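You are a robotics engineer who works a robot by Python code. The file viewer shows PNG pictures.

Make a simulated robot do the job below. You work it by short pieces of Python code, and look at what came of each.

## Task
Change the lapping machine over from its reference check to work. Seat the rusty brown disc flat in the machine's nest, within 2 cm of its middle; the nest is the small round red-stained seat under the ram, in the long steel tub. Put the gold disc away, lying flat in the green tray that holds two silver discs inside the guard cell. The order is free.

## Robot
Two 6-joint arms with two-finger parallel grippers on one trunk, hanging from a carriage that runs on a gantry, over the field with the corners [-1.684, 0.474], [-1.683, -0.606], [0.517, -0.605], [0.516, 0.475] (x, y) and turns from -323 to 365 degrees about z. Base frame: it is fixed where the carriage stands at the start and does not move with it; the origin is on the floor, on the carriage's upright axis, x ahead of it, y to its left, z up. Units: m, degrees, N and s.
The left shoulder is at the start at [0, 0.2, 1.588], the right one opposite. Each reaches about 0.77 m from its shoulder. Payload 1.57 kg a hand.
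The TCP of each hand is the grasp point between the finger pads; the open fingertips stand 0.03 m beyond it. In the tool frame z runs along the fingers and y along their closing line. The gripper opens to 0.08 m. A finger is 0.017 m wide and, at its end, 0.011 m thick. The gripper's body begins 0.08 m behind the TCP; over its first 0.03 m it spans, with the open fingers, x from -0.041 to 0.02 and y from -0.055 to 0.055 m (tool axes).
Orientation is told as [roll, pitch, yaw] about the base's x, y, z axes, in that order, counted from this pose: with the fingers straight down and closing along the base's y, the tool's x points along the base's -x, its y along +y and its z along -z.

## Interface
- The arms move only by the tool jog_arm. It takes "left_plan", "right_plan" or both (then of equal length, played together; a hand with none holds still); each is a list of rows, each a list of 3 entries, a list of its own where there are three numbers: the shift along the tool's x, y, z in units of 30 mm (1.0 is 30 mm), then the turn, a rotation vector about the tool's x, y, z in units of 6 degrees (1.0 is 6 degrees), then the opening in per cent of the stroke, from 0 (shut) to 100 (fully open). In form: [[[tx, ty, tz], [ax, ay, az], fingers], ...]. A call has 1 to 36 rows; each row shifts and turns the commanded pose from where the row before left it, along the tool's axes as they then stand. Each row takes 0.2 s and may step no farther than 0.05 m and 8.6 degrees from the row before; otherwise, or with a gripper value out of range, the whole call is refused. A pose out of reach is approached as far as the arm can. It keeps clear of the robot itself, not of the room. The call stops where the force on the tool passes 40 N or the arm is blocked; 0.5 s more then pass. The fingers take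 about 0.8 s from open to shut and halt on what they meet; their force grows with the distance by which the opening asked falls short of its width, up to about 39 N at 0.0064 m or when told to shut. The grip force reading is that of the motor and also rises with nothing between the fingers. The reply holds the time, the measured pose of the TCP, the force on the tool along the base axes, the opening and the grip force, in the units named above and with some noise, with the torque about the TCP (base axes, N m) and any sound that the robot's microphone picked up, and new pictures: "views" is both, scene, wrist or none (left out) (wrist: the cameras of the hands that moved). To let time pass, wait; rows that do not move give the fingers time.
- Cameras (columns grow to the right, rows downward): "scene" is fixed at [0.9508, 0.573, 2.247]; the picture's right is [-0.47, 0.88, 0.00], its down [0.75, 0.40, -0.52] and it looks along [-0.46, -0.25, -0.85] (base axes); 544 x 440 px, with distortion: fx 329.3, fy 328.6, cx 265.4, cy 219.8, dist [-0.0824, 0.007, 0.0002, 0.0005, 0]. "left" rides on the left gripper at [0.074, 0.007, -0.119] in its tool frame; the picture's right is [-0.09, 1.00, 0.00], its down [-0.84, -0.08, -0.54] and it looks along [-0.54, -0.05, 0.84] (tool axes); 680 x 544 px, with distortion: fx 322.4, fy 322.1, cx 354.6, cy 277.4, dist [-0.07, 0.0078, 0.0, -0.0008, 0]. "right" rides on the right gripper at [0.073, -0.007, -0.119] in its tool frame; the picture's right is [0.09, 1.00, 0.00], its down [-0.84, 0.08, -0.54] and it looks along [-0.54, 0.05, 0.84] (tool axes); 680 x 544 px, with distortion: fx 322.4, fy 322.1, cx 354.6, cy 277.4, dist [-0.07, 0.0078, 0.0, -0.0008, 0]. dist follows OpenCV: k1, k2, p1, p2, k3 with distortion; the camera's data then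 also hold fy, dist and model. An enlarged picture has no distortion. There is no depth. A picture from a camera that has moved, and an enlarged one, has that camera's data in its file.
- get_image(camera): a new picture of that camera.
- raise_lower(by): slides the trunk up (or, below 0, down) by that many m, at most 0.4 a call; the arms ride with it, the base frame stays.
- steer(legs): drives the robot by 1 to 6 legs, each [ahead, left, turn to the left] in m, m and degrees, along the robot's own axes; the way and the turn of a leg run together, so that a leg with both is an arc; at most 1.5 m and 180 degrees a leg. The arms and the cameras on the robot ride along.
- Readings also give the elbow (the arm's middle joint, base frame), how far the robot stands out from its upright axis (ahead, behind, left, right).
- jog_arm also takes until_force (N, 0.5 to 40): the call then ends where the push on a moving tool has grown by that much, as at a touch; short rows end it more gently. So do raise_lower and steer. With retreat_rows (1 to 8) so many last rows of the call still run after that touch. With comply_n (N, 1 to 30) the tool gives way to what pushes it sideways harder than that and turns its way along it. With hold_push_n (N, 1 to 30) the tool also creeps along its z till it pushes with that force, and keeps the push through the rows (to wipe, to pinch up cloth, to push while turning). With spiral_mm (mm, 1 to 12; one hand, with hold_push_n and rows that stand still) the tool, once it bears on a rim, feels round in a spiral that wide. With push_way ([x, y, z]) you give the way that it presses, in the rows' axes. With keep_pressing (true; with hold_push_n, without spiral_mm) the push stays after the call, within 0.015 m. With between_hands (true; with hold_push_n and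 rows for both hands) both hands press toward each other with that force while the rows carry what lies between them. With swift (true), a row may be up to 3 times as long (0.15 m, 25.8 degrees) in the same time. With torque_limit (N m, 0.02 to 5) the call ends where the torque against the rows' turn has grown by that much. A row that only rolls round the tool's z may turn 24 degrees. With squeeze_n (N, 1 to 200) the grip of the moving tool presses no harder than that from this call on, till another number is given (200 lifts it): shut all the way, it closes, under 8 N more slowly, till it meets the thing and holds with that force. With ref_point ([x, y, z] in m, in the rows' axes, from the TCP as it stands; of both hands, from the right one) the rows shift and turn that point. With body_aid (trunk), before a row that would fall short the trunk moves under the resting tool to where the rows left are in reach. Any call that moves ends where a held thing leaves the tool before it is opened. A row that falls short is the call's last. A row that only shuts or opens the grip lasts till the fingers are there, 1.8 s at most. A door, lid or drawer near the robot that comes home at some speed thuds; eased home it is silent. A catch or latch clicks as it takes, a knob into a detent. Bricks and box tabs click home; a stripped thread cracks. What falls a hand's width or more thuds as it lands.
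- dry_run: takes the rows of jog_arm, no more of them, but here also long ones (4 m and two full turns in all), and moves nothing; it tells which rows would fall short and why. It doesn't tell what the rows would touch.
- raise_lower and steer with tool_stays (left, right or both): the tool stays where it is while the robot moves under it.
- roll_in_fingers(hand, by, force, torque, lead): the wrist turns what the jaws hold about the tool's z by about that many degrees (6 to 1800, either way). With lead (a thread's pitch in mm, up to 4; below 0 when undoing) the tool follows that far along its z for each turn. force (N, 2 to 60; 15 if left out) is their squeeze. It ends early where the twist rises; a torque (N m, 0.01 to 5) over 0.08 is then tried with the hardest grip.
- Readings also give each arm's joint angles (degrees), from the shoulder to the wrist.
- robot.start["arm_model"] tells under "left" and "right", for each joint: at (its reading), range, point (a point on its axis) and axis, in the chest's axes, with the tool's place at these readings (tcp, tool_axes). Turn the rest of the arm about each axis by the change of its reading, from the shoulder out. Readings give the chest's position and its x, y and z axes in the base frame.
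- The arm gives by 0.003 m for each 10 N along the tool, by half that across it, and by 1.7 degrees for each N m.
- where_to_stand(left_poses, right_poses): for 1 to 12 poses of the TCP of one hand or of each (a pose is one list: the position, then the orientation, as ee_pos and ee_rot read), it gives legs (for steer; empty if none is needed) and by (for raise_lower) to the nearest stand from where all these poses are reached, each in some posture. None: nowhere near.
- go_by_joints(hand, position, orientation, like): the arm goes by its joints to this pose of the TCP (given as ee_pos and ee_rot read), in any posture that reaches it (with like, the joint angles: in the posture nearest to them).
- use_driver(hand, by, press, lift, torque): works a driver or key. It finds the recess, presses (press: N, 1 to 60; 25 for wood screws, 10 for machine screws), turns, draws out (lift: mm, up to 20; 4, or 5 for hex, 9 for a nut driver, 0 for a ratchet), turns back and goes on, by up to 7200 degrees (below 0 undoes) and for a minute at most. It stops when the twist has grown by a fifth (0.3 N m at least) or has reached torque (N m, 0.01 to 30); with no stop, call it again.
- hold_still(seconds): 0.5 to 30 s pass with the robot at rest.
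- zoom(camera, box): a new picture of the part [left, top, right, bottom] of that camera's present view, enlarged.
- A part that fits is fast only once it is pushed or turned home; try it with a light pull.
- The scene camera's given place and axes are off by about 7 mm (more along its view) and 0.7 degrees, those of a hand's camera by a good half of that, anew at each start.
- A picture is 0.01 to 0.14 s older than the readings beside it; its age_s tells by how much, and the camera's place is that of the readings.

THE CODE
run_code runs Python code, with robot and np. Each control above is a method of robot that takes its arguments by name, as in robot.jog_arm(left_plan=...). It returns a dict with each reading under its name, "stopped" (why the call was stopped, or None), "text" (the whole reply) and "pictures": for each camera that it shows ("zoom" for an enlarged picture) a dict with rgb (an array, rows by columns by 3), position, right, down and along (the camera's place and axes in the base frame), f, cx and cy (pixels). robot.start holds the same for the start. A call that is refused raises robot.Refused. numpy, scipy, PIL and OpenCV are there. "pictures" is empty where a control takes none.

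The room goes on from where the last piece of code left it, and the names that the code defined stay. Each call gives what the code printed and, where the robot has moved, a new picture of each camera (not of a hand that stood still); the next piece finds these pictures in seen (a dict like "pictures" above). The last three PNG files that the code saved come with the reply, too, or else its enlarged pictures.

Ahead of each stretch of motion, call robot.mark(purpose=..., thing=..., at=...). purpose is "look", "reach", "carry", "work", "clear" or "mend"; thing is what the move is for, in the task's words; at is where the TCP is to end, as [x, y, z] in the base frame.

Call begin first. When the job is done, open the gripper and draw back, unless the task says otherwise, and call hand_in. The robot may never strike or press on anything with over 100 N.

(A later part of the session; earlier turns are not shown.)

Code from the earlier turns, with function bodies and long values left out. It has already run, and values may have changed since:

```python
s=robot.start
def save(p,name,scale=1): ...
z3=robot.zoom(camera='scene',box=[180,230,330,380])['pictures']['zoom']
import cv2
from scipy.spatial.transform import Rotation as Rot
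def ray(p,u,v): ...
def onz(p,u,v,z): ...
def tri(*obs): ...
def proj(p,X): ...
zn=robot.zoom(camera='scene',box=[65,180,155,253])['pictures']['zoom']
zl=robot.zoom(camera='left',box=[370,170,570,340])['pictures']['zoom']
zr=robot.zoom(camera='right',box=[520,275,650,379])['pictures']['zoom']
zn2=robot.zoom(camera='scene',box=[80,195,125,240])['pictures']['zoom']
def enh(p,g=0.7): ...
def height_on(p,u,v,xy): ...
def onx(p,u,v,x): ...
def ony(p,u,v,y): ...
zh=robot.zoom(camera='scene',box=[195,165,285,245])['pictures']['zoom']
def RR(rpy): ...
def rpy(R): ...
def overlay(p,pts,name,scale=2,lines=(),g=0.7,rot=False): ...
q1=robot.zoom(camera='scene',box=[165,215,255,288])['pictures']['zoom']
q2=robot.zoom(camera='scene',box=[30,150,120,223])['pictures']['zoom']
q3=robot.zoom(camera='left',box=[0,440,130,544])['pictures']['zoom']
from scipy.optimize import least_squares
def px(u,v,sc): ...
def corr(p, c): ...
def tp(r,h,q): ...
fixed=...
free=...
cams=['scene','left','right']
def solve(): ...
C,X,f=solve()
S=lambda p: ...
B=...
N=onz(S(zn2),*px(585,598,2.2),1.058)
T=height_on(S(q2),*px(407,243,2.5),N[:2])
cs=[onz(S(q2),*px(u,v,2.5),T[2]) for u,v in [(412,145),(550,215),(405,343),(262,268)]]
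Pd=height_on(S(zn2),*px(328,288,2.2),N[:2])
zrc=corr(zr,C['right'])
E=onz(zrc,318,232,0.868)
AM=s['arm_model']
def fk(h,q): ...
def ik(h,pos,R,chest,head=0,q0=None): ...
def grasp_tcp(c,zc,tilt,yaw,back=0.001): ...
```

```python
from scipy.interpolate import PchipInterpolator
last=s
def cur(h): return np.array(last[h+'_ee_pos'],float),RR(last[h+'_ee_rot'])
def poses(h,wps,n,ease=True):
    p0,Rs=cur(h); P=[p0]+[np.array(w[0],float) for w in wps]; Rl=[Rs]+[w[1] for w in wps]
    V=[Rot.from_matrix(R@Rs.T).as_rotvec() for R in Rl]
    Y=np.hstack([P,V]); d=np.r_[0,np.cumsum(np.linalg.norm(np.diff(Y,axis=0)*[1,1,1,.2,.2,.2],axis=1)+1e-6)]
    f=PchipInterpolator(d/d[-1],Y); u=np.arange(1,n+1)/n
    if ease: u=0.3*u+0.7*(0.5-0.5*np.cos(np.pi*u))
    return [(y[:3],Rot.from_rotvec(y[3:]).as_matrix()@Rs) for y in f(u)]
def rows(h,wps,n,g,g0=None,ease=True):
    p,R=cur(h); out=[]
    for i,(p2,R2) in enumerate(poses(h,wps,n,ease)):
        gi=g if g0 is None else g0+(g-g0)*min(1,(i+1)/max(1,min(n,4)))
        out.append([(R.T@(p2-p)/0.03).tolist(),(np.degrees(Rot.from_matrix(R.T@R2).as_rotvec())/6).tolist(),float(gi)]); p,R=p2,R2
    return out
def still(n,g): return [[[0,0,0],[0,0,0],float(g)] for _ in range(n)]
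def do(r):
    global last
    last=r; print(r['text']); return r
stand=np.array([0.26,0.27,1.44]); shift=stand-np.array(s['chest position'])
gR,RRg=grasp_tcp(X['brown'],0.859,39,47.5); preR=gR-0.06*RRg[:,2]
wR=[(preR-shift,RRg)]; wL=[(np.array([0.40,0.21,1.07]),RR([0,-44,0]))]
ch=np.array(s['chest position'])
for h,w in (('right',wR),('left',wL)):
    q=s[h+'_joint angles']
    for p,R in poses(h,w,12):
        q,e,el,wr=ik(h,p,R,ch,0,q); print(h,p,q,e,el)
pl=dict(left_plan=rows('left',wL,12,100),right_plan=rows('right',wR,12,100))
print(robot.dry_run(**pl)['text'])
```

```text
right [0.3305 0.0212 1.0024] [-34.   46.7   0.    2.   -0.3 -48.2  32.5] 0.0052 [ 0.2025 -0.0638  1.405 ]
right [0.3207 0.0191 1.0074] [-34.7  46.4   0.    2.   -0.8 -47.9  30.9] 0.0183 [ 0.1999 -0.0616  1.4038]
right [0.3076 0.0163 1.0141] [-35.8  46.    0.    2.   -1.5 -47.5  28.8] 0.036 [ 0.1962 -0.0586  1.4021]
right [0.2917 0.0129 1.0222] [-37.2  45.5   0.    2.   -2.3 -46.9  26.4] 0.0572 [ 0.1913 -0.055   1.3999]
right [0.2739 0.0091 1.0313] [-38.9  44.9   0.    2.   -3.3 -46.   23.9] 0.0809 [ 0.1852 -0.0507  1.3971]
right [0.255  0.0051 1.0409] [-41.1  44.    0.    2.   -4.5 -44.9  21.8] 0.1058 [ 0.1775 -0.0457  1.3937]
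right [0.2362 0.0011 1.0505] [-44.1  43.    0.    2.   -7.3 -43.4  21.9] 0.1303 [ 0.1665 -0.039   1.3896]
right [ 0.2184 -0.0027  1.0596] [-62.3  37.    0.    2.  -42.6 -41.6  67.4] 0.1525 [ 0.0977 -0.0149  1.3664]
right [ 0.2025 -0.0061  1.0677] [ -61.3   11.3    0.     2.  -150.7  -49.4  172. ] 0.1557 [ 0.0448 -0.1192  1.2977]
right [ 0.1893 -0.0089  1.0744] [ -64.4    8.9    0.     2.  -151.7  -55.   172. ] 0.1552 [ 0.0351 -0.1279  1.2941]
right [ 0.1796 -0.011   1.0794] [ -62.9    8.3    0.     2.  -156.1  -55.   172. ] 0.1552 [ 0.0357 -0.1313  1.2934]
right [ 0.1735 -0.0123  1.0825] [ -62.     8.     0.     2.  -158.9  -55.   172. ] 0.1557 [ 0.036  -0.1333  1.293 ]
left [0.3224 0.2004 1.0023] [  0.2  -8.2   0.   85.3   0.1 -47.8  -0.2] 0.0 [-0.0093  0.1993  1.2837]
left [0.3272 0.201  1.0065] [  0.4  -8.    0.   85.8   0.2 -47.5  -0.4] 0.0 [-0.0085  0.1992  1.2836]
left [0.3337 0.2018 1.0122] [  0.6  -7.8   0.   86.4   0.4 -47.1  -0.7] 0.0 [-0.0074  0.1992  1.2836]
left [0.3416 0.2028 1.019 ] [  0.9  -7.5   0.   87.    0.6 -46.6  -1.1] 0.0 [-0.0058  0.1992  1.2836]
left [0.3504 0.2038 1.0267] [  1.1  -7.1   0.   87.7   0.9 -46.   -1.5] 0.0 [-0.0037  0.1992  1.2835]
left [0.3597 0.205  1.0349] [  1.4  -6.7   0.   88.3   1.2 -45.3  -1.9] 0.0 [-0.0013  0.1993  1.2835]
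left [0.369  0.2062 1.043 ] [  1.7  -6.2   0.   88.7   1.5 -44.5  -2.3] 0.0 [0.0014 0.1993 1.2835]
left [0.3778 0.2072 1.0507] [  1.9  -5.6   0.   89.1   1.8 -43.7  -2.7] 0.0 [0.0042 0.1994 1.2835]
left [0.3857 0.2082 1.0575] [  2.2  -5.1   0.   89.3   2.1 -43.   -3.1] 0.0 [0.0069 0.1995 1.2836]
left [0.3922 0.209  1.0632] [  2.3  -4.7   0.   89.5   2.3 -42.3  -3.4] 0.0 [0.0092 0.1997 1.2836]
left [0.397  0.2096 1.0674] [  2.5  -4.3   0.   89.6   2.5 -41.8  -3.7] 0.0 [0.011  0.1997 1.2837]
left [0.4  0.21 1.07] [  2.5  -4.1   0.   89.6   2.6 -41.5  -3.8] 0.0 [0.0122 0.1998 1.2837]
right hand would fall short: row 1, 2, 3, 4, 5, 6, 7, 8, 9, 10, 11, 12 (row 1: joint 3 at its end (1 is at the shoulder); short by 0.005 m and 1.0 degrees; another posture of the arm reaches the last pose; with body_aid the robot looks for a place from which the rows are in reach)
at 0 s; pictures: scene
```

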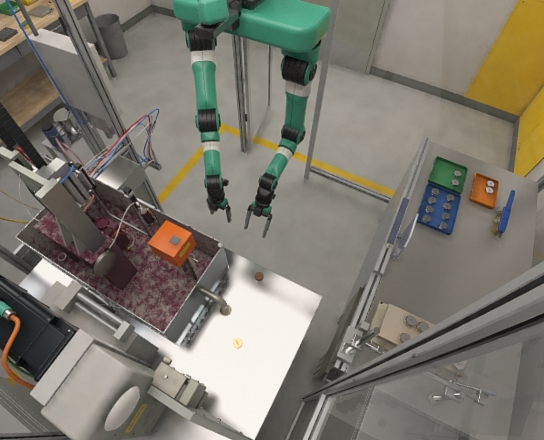

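```python
qT,e,el,wr=ik('right',*wR[0],ch,0,[-47,-25,0,110,0,-45,0]); print(qT,e,el,wr)
q0=np.array(s['right_joint angles'])
for u in np.linspace(0,1,13):
    t,R,pts=fk('right',q0+u*(qT-q0)); print(t+ch,rpy(R).round(1),np.linalg.norm(pts[5]-pts[1]).round(4))
def jpath(h,qa,qb,chest,head=0,m=16):
    Rc=Rot.from_euler('z',head,degrees=True).as_matrix(); out=[]
    for u in np.linspace(0,1,m+1)[1:]:
        t,R,_=fk(h,np.array(qa)+u*(np.array(qb)-qa)); out.append((Rc@t+chest,Rc@R))
    return out
wRj=jpath('right',q0,qT,ch)
pl=dict(left_plan=rows('left',wL,14,100),right_plan=rows('right',wRj,14,100))
print(robot.dry_run(**pl)['text'])
```

```text
[-47.1 -29.2   0.  115.1   0.3 -46.9  -0.5] 0.0 [-0.0801 -0.2868  1.3075] [ 0.0779 -0.1167  1.2574]
[0.3357 0.0227 0.9998] [-0.  0.  0.] 0.5422
[0.3294 0.028  0.9854] [ 1.7 -2.8  3.9] 0.5413
[0.3208 0.0316 0.9745] [ 3.1 -5.7  7.8] 0.5375
[0.3103 0.0335 0.9672] [ 4.2 -8.8 11.5] 0.5308
[0.2981 0.0337 0.9637] [  5.1 -12.   15.3] 0.5211
[0.2844 0.0323 0.9642] [  5.6 -15.3  19. ] 0.5086
[0.2697 0.0293 0.9688] [  5.9 -18.6  22.8] 0.4934
[0.2542 0.025  0.9775] [  5.8 -22.   26.5] 0.4755
[0.2381 0.0193 0.9903] [  5.5 -25.5  30.4] 0.4549
[0.2218 0.0126 1.0073] [  4.7 -28.9  34.4] 0.432
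[0.2054 0.0049 1.0284] [  3.6 -32.3  38.5] 0.4067
[ 0.1893 -0.0035  1.0534] [  2.  -35.7  42.9] 0.3793
[ 0.1737 -0.0124  1.0823] [ -0.  -39.   47.5] 0.3499
every row is in reach
at 0 s; pictures: scene
```

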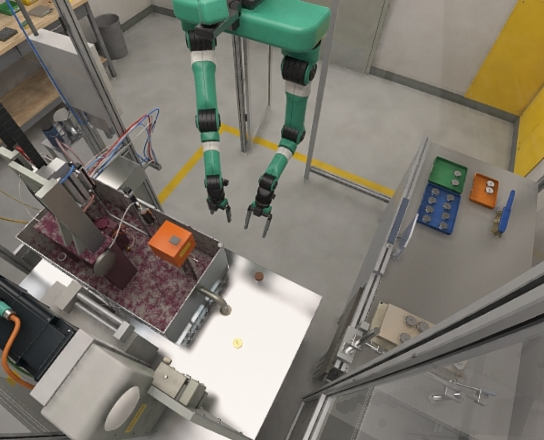

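```python
robot.mark(purpose='reach',thing='rusty brown disc and gold disc',at=gR.tolist())
r=do(robot.jog_arm(**pl))
print(wL,wR[0][0])
```

```text
time_s: 3.4
left_ee_pos: [0.4009, 0.2102, 1.0713]
left_ee_rot: [-0.1, -43.9, -0.4]
left_force: [-0.1, -0.2, -0.2]
left_ft_torque: [-0.03, -0.02, -0.04]
left_grip_width: 0.08
left_finger_force: 0.0
left_joint angles: [2.6, -3.7, 0.0, 89.3, 3.0, -41.7, -4.4]
left_elbow: [0.0138, 0.2001, 1.2851]
right_ee_pos: [0.1738, -0.0128, 1.0841]
right_ee_rot: [0.1, -38.7, 47.3]
right_force: [-0.2, -0.7, -0.3]
right_ft_torque: [-0.02, -0.03, 0.0]
right_grip_width: 0.0799
right_finger_force: 0.1
right_joint angles: [-46.6, -29.2, 0.0, 115.4, 0.8, -47.3, -1.0]
right_elbow: [-0.0799, -0.2858, 1.3067]
left joints allow a turn about the tool's z of: [170.0, -170.0]
right joints allow a turn about the tool's z of: [170.0, -170.0]
trunk travel left (down, up): [-0.588, 0.048]
robot x, y, heading: [-0.0038, 0.0004, 0.3]
stands out: [0.429, 0.149, 0.265, 0.354]
chest position: [0.0006, -0.0003, 1.5883]
chest axes: [[1.0, 0.0, -0.0001], [0.0, 1.0, 0.0], [0.0001, 0.0, 1.0]]
[(array([0.4 , 0.21, 1.07]), array([[-0.7193,  0.    ,  0.6947],
       [ 0.    ,  1.    ,  0.    ],
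       [-0.6947,  0.    , -0.7193]]))] [ 0.1735 -0.0123  1.0825]
at 3 s; pictures: scene, right, left
```

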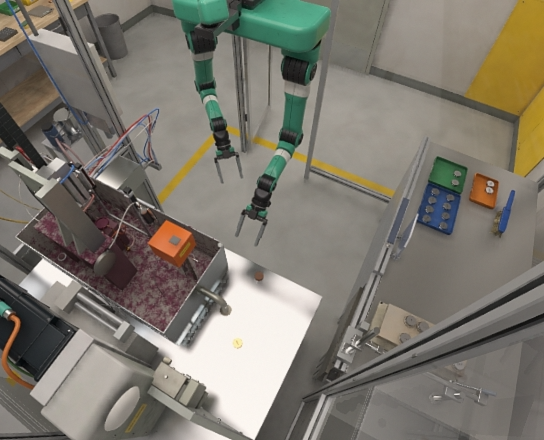

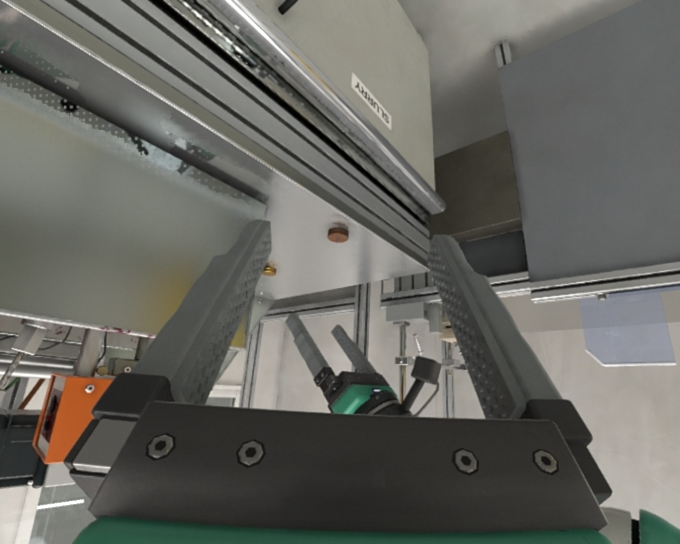

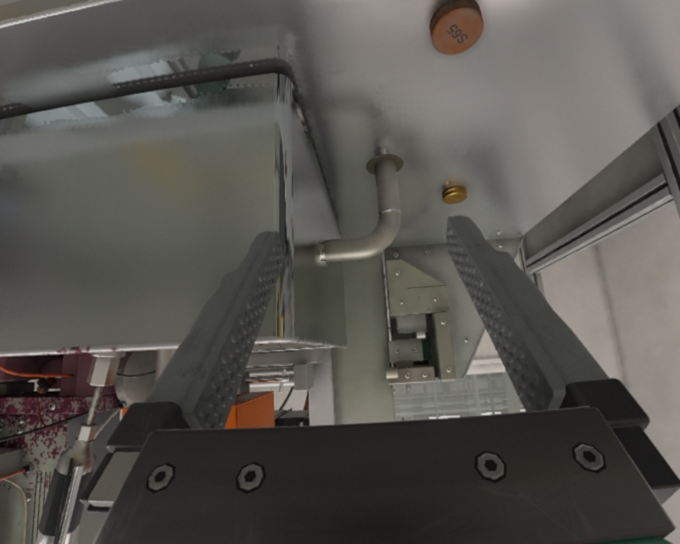

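```python
P1=dict(seen); r1=last
def Z(cam,box): return robot.zoom(camera=cam,box=[int(b) for b in box])['pictures']['zoom']
a1=Z('left',[400,0,514,91]); a2=Z('left',[360,130,480,226]); a3=Z('right',[250,200,364,291]); a4=Z('right',[280,300,460,440])
def tile(ps,name,sc=1): save(np.hstack([enh(p)[:540] for p in ps]),name,sc)
tile([a1,a2],'t1.png'); tile([a3,a4],'t2.png')
save(np.rot90(enh(P1['right']),2),'r.png',2)
```

```text
at 3 s; pictures: t1.png, t2.png, r.png
```

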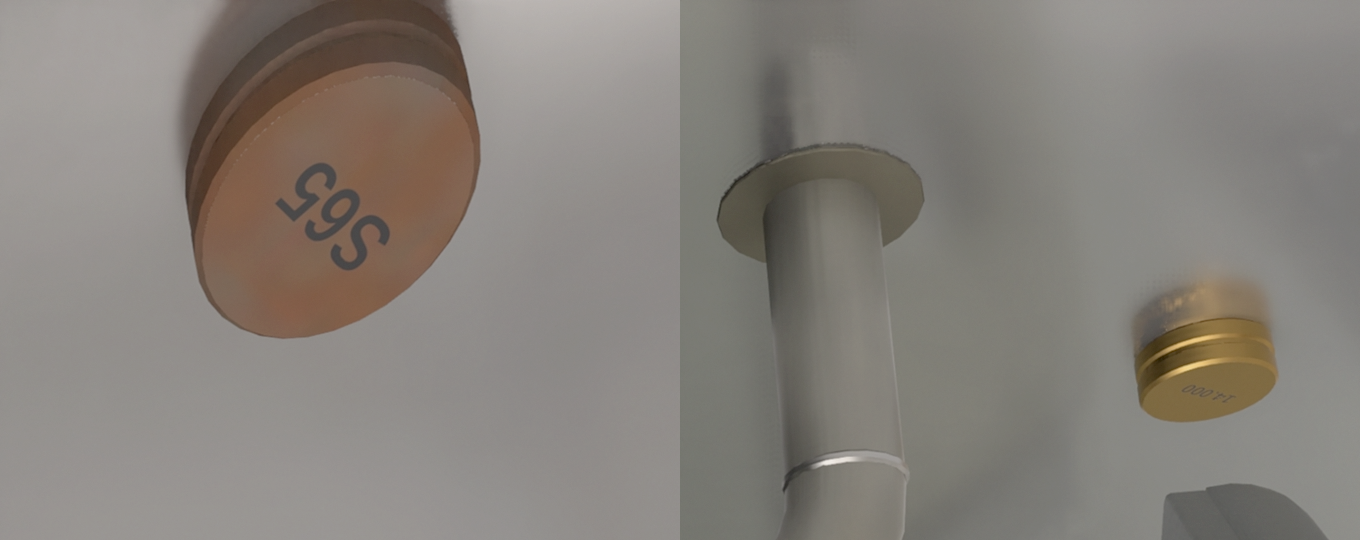

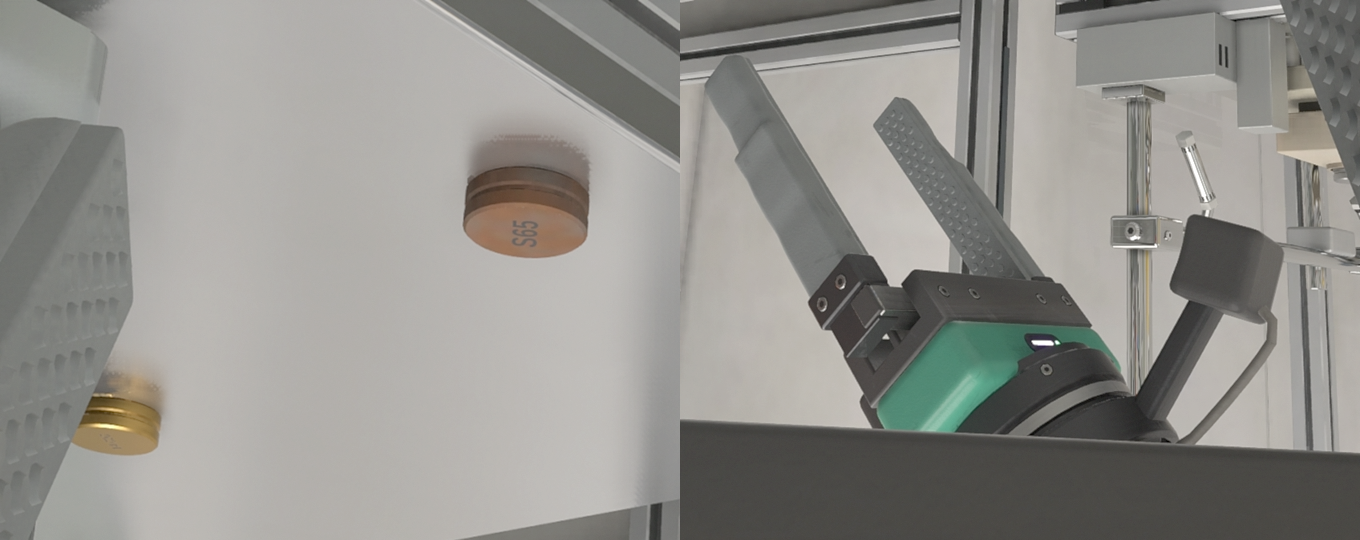

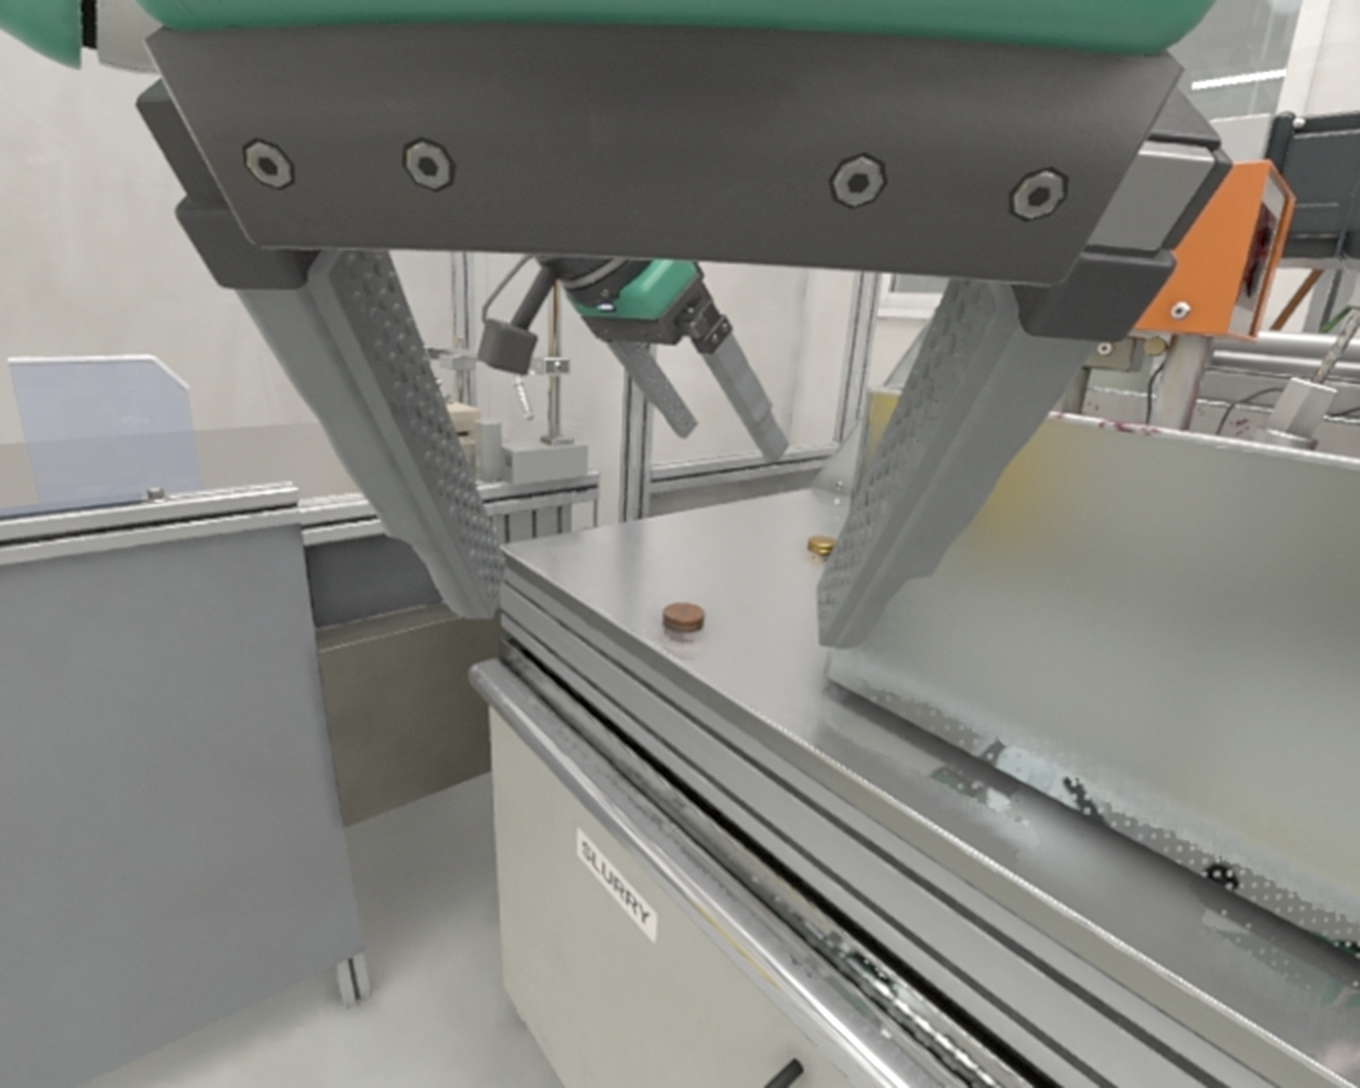

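```python
fR=Z('right',[240,160,470,344]); fL=Z('left',[250,160,480,344])
for h,p in (('right',fR),('left',fL)):
    pts=[tp(r1,h,(x,y,0.03)) for y in (-0.04,0.04) for x in (0.0085,0,-0.0085)]
    print(proj(p,pts)*2)
    overlay(p,pts,h+'.png',2)
```

```text
[[ 208.7601  346.1821]
 [ 212.9957  436.9454]
 [ 216.9995  522.7395]
 [1132.1019  425.4781]
 [1110.8707  511.8917]
 [1090.7747  593.6844]]
[[ 152.9099  443.3932]
 [ 174.4493  529.9554]
 [ 194.8326  611.8716]
 [1081.6754  362.9353]
 [1077.5084  453.7903]
 [1073.5702  539.6583]]
at 3 s; pictures: right.png, left.png
```

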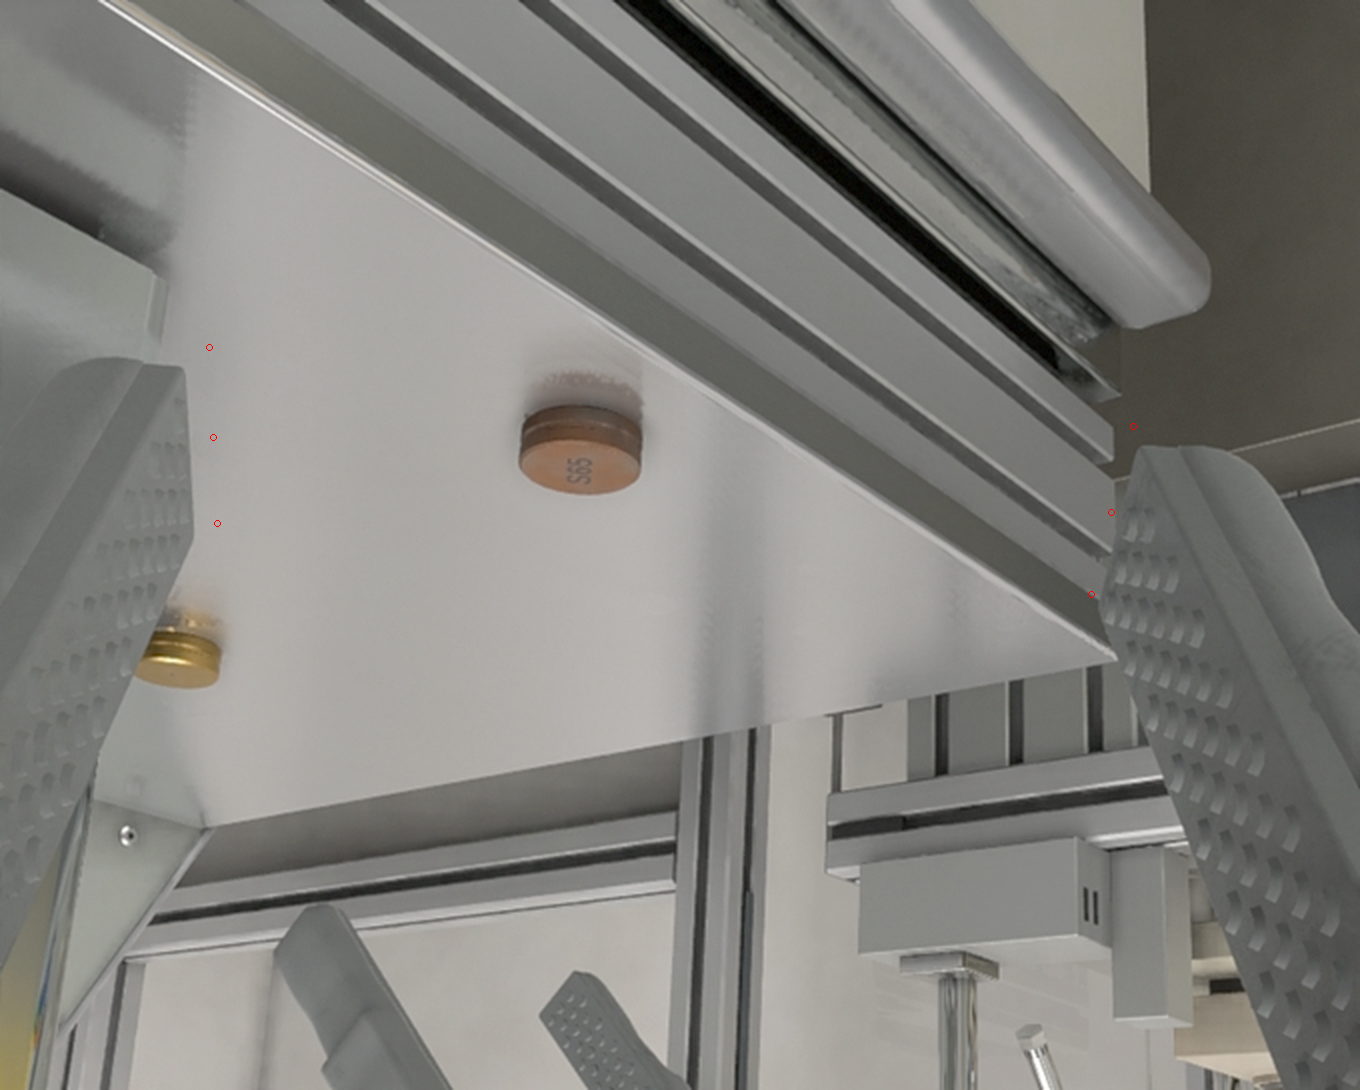

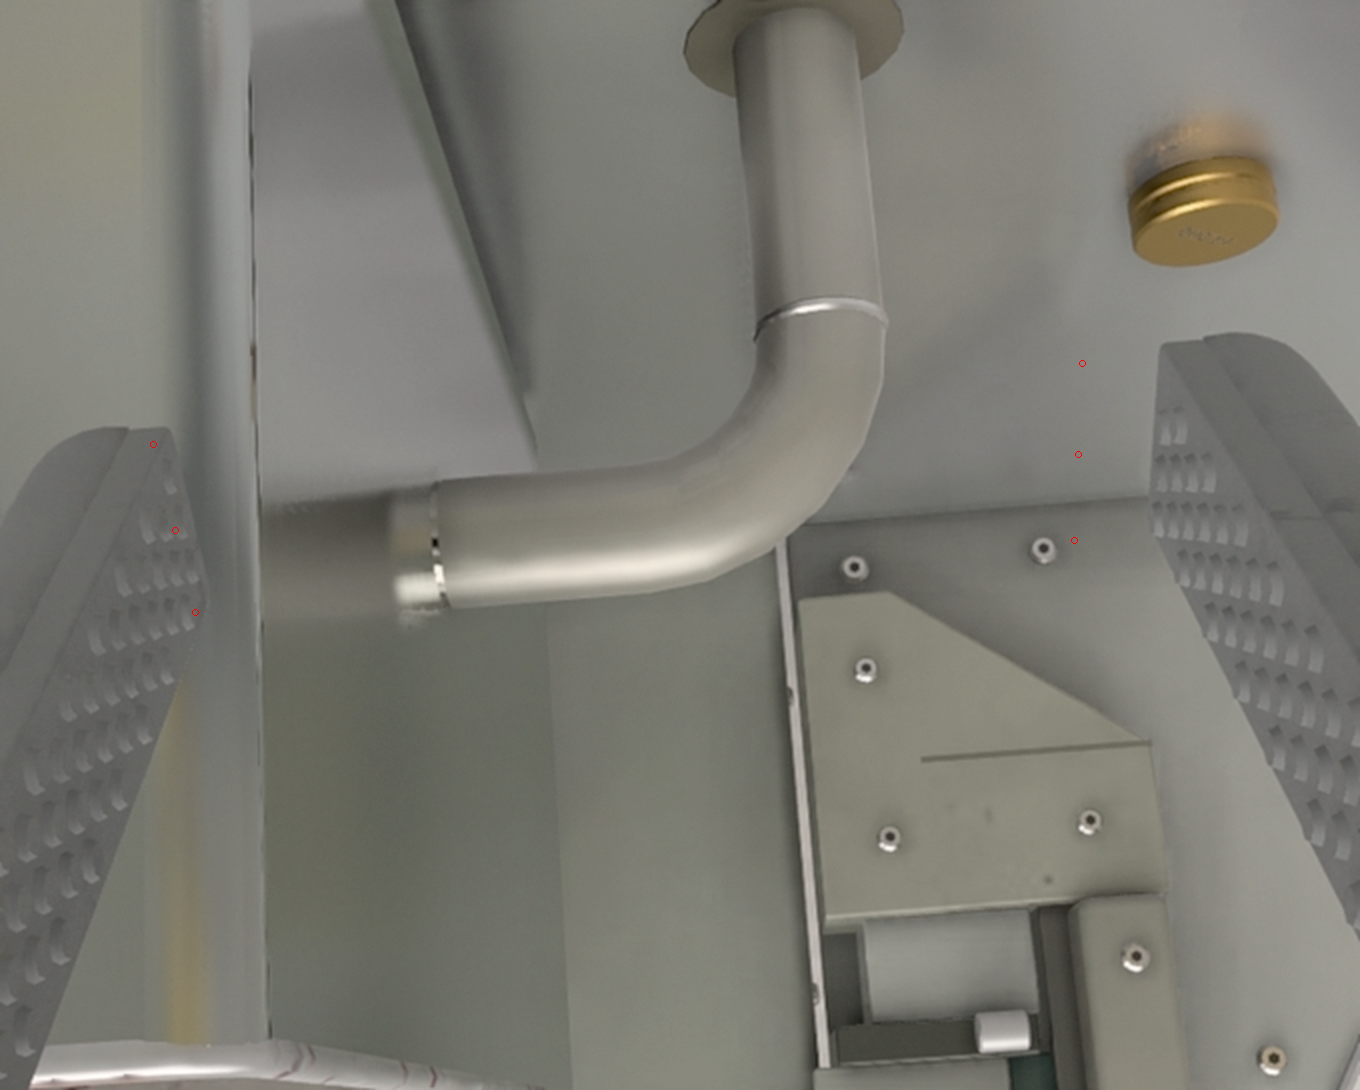

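```python
# tip observations: (camera, picture, uv, readings, hand, x, side, extra y, sigma)
tips=[('scene',zh,px(286,649,2.4),s,'right',0,-1,.005,2),('scene',zh,px(517,752,2.4),s,'right',0,1,.005,2),
      ('scene',zh,px(729,843,2.4),s,'left',0,-1,.005,2),('scene',zh,px(967,955,2.4),s,'left',0,1,.005,2),
      ('right',fR,px(189,453,2),r1,'right',0,-1,0,2),('right',fR,px(1119,530,2),r1,'right',0,1,0,2),
      ('left',fL,px(189,516,2),r1,'left',0,-1,0,2),('left',fL,px(1154,436,2),r1,'left',0,1,0,2),
      ('right',a4,(204,111),r1,'left',0,1,0,3)]
free['brown']=[('scene',z3,(285,132),1),('right',zr,(350,286),4),('left',a1,(333,215),8),('right',a3,(525,233),4)]
free['gold']=[('scene',z3,(222,327),1),('left',zl,(300,482),2),('left',a2,(528,394),4),('right',a3,(110,441),4)]
free['flange']+=[('left',a2,(141,208),4)]
free['tcorner']=[('scene',z3,(466,193),1),('right',fR,px(1117,659,2),2)]
def solve():
    names=list(free); X0=[tri(*[(p,*uv) for _,p,uv,_ in free[n]])[0] for n in names]
    def res(x):
        C={c:x[6*i:6*i+6] for i,c in enumerate(cams)}; r=[(x[18]-.0415)/.001,(x[19]-.03)/.0007]
        r+=list(C['scene']/np.array([.007]*3+[.004,.004,.008]))
        for h in ('left','right'): r+=list(C[h]/np.array([.004]*3+[.003]*3))
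        for c,p,uv,rd,h,xx,sd,ey,sg in tips: r+=list((proj(corr(p,C[c]),tp(rd,h,(xx,sd*(x[18]+ey),x[19])))[0]-uv)/sg)
        for i,n in enumerate(names):
            for c,p,uv,sg in free[n]: r+=list((proj(corr(p,C[c]),x[20+3*i:23+3*i])[0]-uv)/sg)
        return np.array(r)
    o=least_squares(res,np.r_[np.zeros(18),.0415,.03,np.ravel(X0)],x_scale=0.01)
    print('gap,tip',o.x[18:20])
    return {c:o.x[6*i:6*i+6] for i,c in enumerate(cams)},{n:o.x[20+3*i:23+3*i] for i,n in enumerate(names)},o.fun
C,X,f=solve(); print(C,X,f.round(1),sep='\n')
# left camera body outline in tool axes
Rl=RR(r1['left_ee_rot']);tl=np.array(r1['left_ee_pos'])
for uv,yy in (((508,213),0.02),((560,222),0.008),((603,248),-0.004),((590,315),-0.004),((490,285),0.02),((596,340),0.008)):
    Q=ony(corr(a4,C['right']),*uv,tl[1]+yy); print(Rl.T@(Q-tl))
```

```text
gap,tip [0.0414 0.03  ]
{'scene': array([ 0.0031,  0.0055, -0.004 ,  0.0016, -0.0005, -0.0023]), 'left': array([-0.0005, -0.0039, -0.0008, -0.0031,  0.0008,  0.0048]), 'right': array([ 0.0017,  0.0067,  0.0014, -0.0004, -0.0012, -0.    ])}
{'brown': array([0.4675, 0.2947, 0.8681]), 'gold': array([0.7634, 0.357 , 0.8697]), 'flange': array([0.6686, 0.2417, 0.8553]), 'tcorner': array([0.4174, 0.5826, 0.8525])}
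[-0.1  0.   0.4  0.8 -0.6  0.4 -0.1 -0.3 -0.1 -1.  -0.2 -1.   0.3  1.6  0.4  1.7  0.3 -0.1 -0.4 -0.   0.2 -0.5 -0.8  0.4 -0.  -0.1  0.5  0.2 -0.2
  0.  -0.2 -0.1  0.1  0.2  0.  -0.2  0.4 -0.2 -0.3  0.   0.   0.4 -0.2  0.1  0.8 -0.5 -0.   0.1 -0.1 -0.2 -0.1  0.1  0.3  0.2  0.4 -0.  -0.3 -0.6
  0.1  0.7  0.2 -0.1 -0.3 -0.1]
[ 0.0774  0.0189 -0.1071]
[ 0.0914  0.0067 -0.1261]
[ 0.0989 -0.0055 -0.1447]
[ 0.0834 -0.0054 -0.1545]
[ 0.0575  0.0189 -0.1185]
[ 0.0763  0.0066 -0.1565]
at 3 s; pictures: none, as the robot has not moved
```

```python
robot.mark(purpose='reach',thing='rusty brown disc and gold disc',at=gR.tolist())
r=do(robot.steer(legs=[[0.26,0.27,0]]))
```

```text
time_s: 5.8
left_ee_pos: [0.6607, 0.4748, 1.0702]
left_ee_rot: [0.1, -44.0, -0.8]
left_force: [0.0, 0.3, 0.1]
left_ft_torque: [0.01, 0.01, -0.02]
left_grip_width: 0.08
left_finger_force: 0.0
left_joint angles: [2.4, -3.7, 0.0, 89.2, 2.9, -41.6, -4.2]
left_elbow: [0.2714, 0.468, 1.2832]
right_ee_pos: [0.4303, 0.2549, 1.0828]
right_ee_rot: [0.2, -38.8, 46.9]
right_force: [0.0, 0.2, -0.5]
right_ft_torque: [-0.04, 0.0, -0.02]
right_grip_width: 0.0799
right_finger_force: 0.0
right_joint angles: [-46.8, -29.2, 0.0, 115.4, 0.6, -47.3, -0.7]
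right_elbow: [0.1792, -0.0166, 1.3063]
trunk travel left (down, up): [-0.588, 0.048]
robot x, y, heading: [0.2562, 0.2687, -0.4]
stands out: [0.429, 0.148, 0.265, 0.354]
chest position: [0.2576, 0.2674, 1.5885]
chest axes: [[1.0, -0.0065, -0.0001], [0.0065, 1.0, 0.0], [0.0001, 0.0, 1.0]]
at 6 s; pictures: scene, right, left
```

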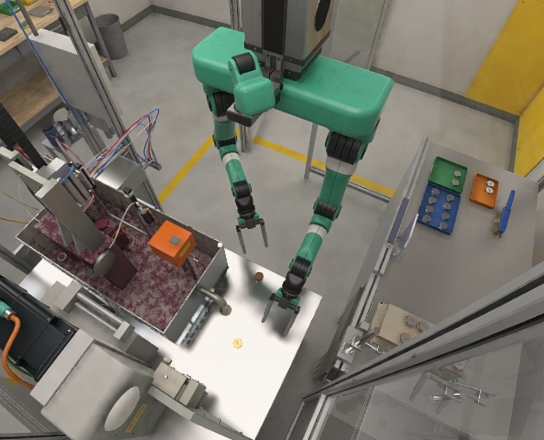

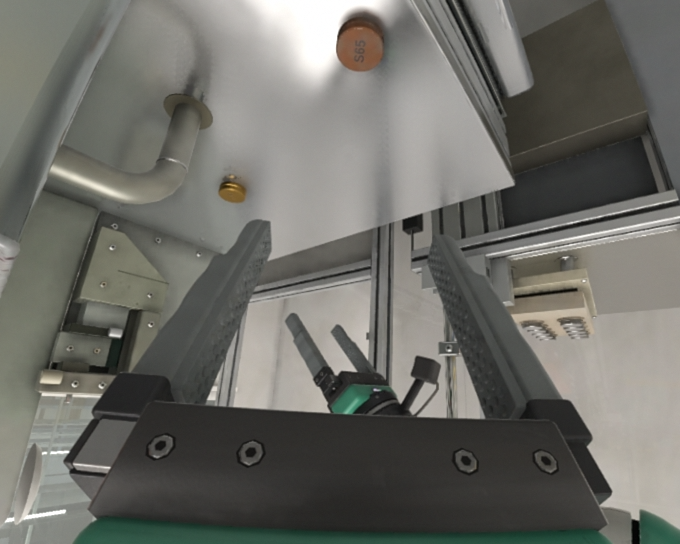

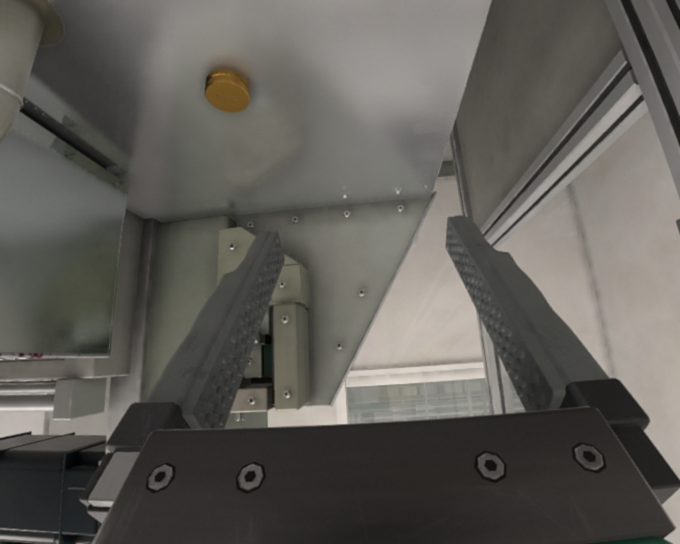

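```python
P2=dict(seen)
def Zat(cam,Xw,w=114):
    p=robot.get_image(camera=cam)['pictures'][cam]; u,v=proj(corr(p,C[cam]),Xw)[0]; H,W=p['rgb'].shape[:2]; hh=w*0.8
    l=min(max(u-w/2,0),W-w); t=min(max(v-hh/2,0),H-hh); return Z(cam,[l,t,l+w,t+hh])
b1=Zat('right',X['brown']); b2=Zat('left',X['gold']); b3=Zat('right',X['gold'])
r=do(robot.raise_lower(by=-0.148))
b4=Zat('right',X['brown'],150); b5=Zat('left',X['gold'],150)
def marked(p,cam,pts):
    im=np.ascontiguousarray(enh(p).astype(np.uint8))
    for q in proj(corr(p,C[cam]),pts): cv2.circle(im,(int(round(q[0])),int(round(q[1]))),2,(0,255,0),-1)
    out=np.zeros((546,680,3),np.uint8); out[:min(546,im.shape[0]),:im.shape[1]]=im[:546]; return out
def ring(c,rad,n=24): return [np.array(c)]+[np.array(c)+rad*np.array([np.cos(a),np.sin(a),0]) for a in np.linspace(0,2*np.pi,n,endpoint=False)]
save(np.hstack([marked(b1,'right',ring(X['brown'],.02)),marked(b2,'left',ring(X['gold'],.02))]),'t1.png')
save(np.hstack([marked(b4,'right',ring(X['brown'],.02)),marked(b5,'left',ring(X['gold'],.02))]),'t2.png')
save(marked(b3,'right',ring(X['gold'],.02)),'t3.png')
```

```text
time_s: 8.0
left_ee_pos: [0.6612, 0.4757, 0.9235]
left_ee_rot: [0.1, -44.0, -0.8]
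left_force: [0.0, 0.6, -0.9]
left_ft_torque: [0.0, -0.01, -0.01]
left_grip_width: 0.08
left_finger_force: 0.1
left_joint angles: [2.4, -3.7, 0.0, 89.5, 2.8, -41.8, -4.1]
left_elbow: [0.272, 0.472, 1.134]
right_ee_pos: [0.4318, 0.2547, 0.9357]
right_ee_rot: [0.2, -38.8, 46.9]
right_force: [0.0, 0.0, 0.0]
right_ft_torque: [0.01, -0.03, -0.01]
right_grip_width: 0.0799
right_finger_force: 0.1
right_joint angles: [-46.8, -29.3, 0.0, 115.7, 0.6, -47.6, -0.7]
right_elbow: [0.1751, -0.0149, 1.1605]
trunk travel left (down, up): [-0.44, 0.196]
robot x, y, heading: [0.2566, 0.269, -0.4]
stands out: [0.429, 0.149, 0.265, 0.354]
chest position: [0.2575, 0.2687, 1.4401]
chest axes: [[1.0, -0.0065, 0.0], [0.0065, 1.0, 0.0], [0.0, 0.0, 1.0]]
at 8 s; pictures: scene, right, left, t1.png, t2.png, t3.png
```

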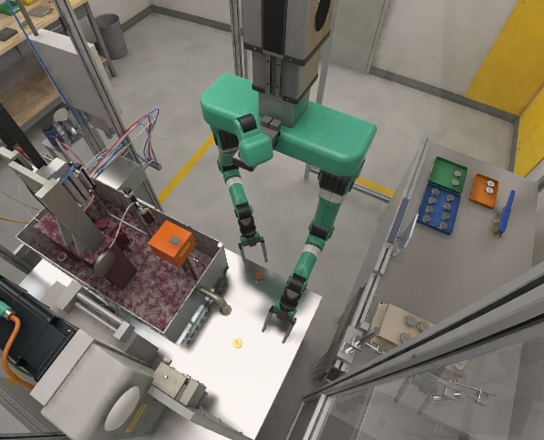

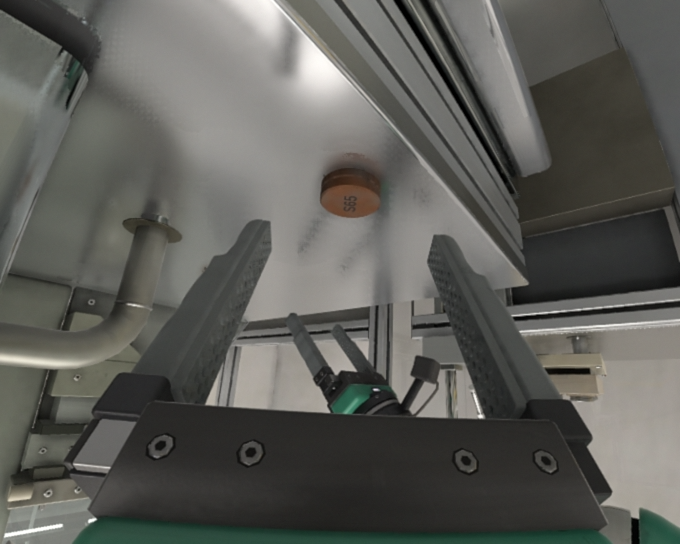

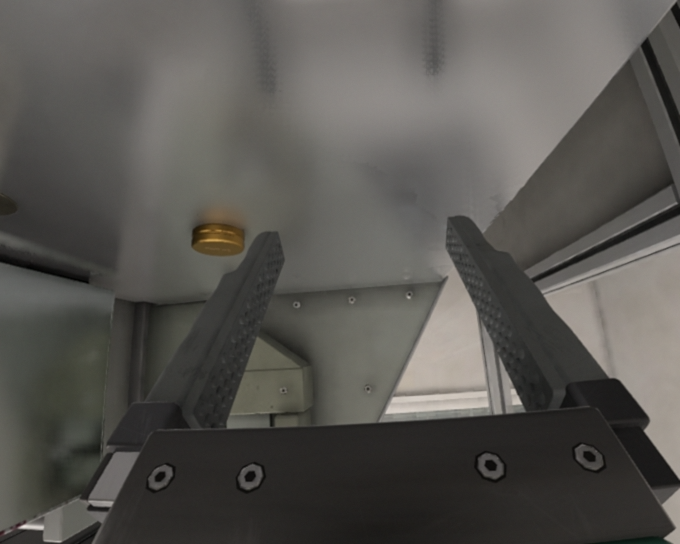

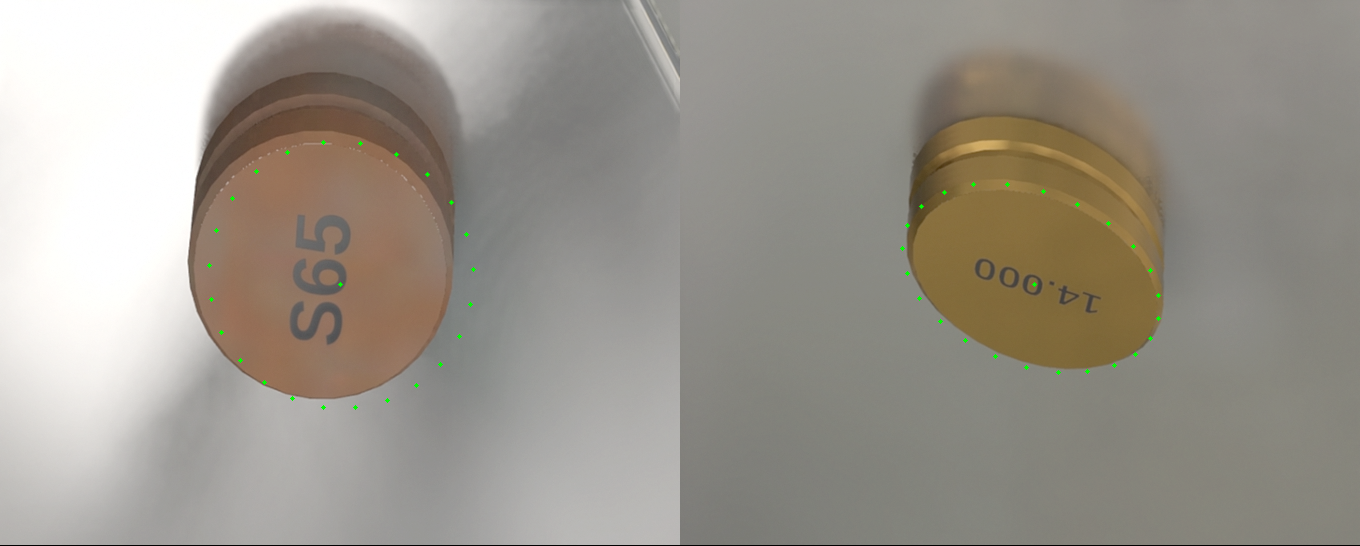

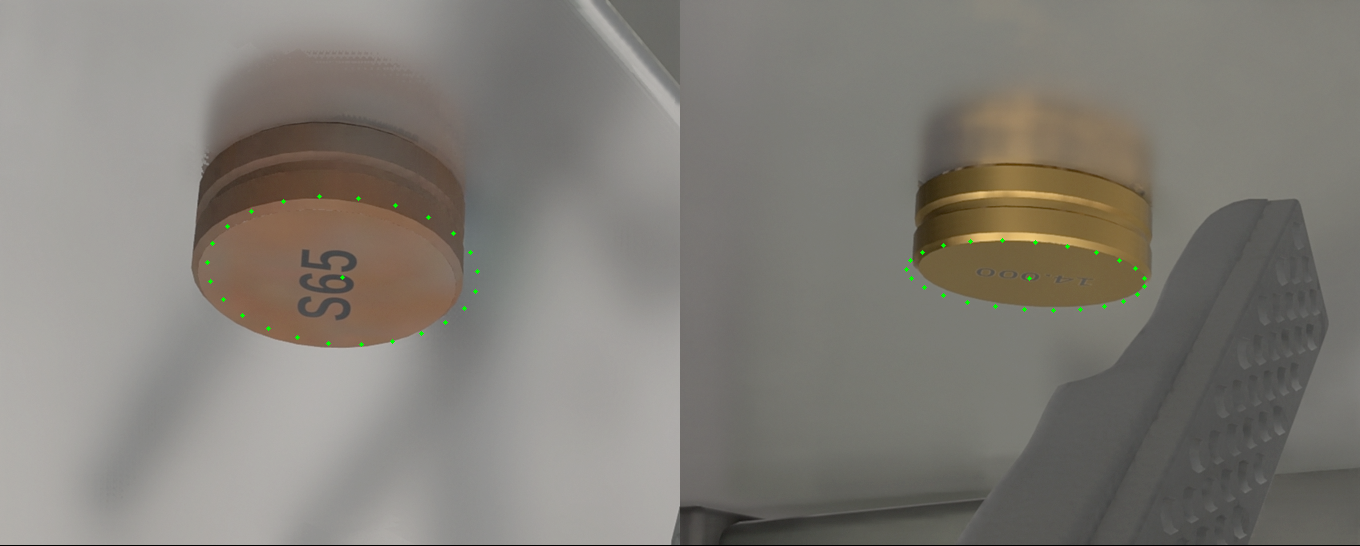

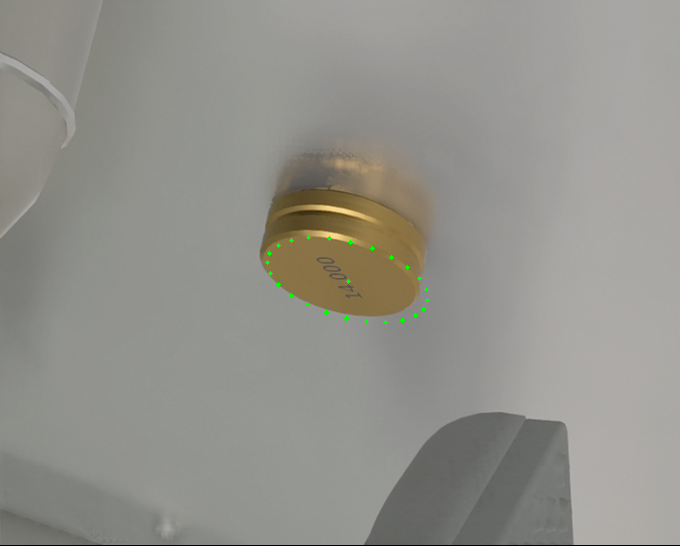

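```python
free['brown']+=[('right',b1,(320,279),8),('right',b4,(327,285),5)]
free['gold']+=[('left',b2,(357,285),6),('left',b5,(354,276),4),('right',b3,(340,279),4)]
C,X,f=solve(); print(C,X,f.round(1),sep='\n')
Lc=lambda p:corr(p,C['left']); Rc_=lambda p:corr(p,C['right'])
Bn=tri((Rc_(b1),320,279),(Rc_(b4),327,285)); Gn=tri((Lc(b2),357,285),(Lc(b5),354,276)); print(Bn,Gn)
Bc=(Bn[0]+X['brown'])/2; Gc=(Gn[0]+X['gold'])/2
gR,RRg=grasp_tcp(Bc,Bc[2]-0.014+0.0045,39,47,back=0.0005)
gL,RLg=grasp_tcp(Gc,Gc[2]-0.014+0.0035,38,-12,back=0.0005)
print(gR,gL)
wL=[(gL-0.05*np.array([np.cos(np.radians(-12)),np.sin(np.radians(-12)),0])+[0,0.008,0.03],RR([0,-40,-11])),(gL+[0,0,0.002],RLg)]
wR=[(gR+[0,0,0.002],RRg)]
ch=np.array(last['chest position'])
q=last['left_joint angles']
for p,R in poses('left',wL,12):
    q,e,el,wr=ik('left',p,R,ch,0,q); print(p,q,e,'disc in tool',R.T@(Gc-p))
pl=dict(left_plan=rows('left',wL,12,100),right_plan=rows('right',wR,12,100))
print(robot.dry_run(**pl)['text'])
```

```text
gap,tip [0.0412 0.0301]
{'scene': array([ 0.0028,  0.0056, -0.0022,  0.0014, -0.0007, -0.0056]), 'left': array([-0.0016, -0.0053, -0.0014, -0.0029,  0.0005,  0.0057]), 'right': array([ 0.0003,  0.0055,  0.0045, -0.0002, -0.0015,  0.0007])}
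{'brown': array([0.4688, 0.2941, 0.8686]), 'gold': array([0.7654, 0.3567, 0.8688]), 'flange': array([0.6698, 0.2412, 0.855 ]), 'tcorner': array([0.419 , 0.5834, 0.8534])}
[-0.3  0.1  0.4  0.8 -0.3  0.3 -0.2 -0.7 -0.4 -1.3 -0.3 -1.   0.2  1.9  0.1  1.4  1.1 -0.1 -0.5  0.2  0.6 -0.3 -0.7  0.3  0.2 -0.1  0.4 -0.1 -0.5
  0.5 -0.5 -0.4  0.1  0.   0.2 -0.2  0.7 -0.3 -0.8 -0.1  0.2  1.  -0.4  0.8 -0.1 -0.5  0.9  0.6  0.8 -1.1 -0.1  0.5 -0.1 -0.3 -0.  -0.1 -0.2 -0.2
  0.1  0.2 -0.5  0.1  0.6  0.4  0.4  0.  -0.4 -0.6  0.2  0.6  0.3 -0.2 -0.4 -0.1]
(array([0.4679, 0.2918, 0.871 ]), [0.0003, 0.0003]) (array([0.7653, 0.3569, 0.8688]), [0.0002, 0.0002])
[0.4597 0.2836 0.889 ] [0.7533 0.3594 0.8872]
[0.6619 0.468  0.9235] [  0.9  -3.2   0.   89.1   2.5 -42.2  -3.7] 0.0 disc in tool [-0.0392 -0.1083  0.113 ]
[0.6637 0.4559 0.9234] [ -1.   -2.6   0.   88.8   1.8 -42.8  -2.8] 0.0 disc in tool [-0.0401 -0.0938  0.1128]
[0.6672 0.4406 0.923 ] [ -3.4  -1.6   0.   87.9   1.2 -43.4  -1.8] 0.0 disc in tool [-0.0399 -0.0756  0.1109]
[0.6728 0.4238 0.9224] [ -5.9   0.1   0.   86.2   0.5 -44.   -0.9] 0.0 disc in tool [-0.0377 -0.0561  0.1065]
[0.6807 0.4072 0.9213] [ -8.2   2.3   0.   83.7   0.1 -44.5  -0.2] 0.0 disc in tool [-0.0333 -0.0377  0.0997]
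[0.6902 0.3925 0.9198] [-10.    5.1   0.   80.5  -0.2 -44.6   0.3] 0.0 disc in tool [-0.0271 -0.0224  0.091 ]
[0.7007 0.381  0.9179] [-11.3   8.    0.   76.6  -0.5 -44.4   0.8] 0.0 disc in tool [-0.0202 -0.0117  0.0814]
[0.7118 0.3727 0.9146] [-12.1  11.2   0.   71.9  -0.7 -43.5   1.2] 0.0 disc in tool [-0.0137 -0.0051  0.0707]
[0.7249 0.3665 0.9074] [-12.5  15.1   0.   64.8  -0.8 -40.9   1.3] 0.0 disc in tool [-0.008  -0.0013  0.0562]
[0.7373 0.3625 0.8995] [-12.6  19.2   0.   56.7  -0.8 -37.4   1.2] 0.0 disc in tool [-0.0032  0.0002  0.0418]
[0.7472 0.3603 0.8931] [-12.6  23.    0.   49.1  -0.7 -33.8   1.1] 0.0 disc in tool [0.0005 0.0004 0.0306]
[0.7533 0.3594 0.8892] [-12.5  25.7   0.   43.4  -0.6 -31.1   1. ] 0.0 disc in tool [0.0029 0.     0.0236]
every row is in reach
at 8 s; pictures: scene
```

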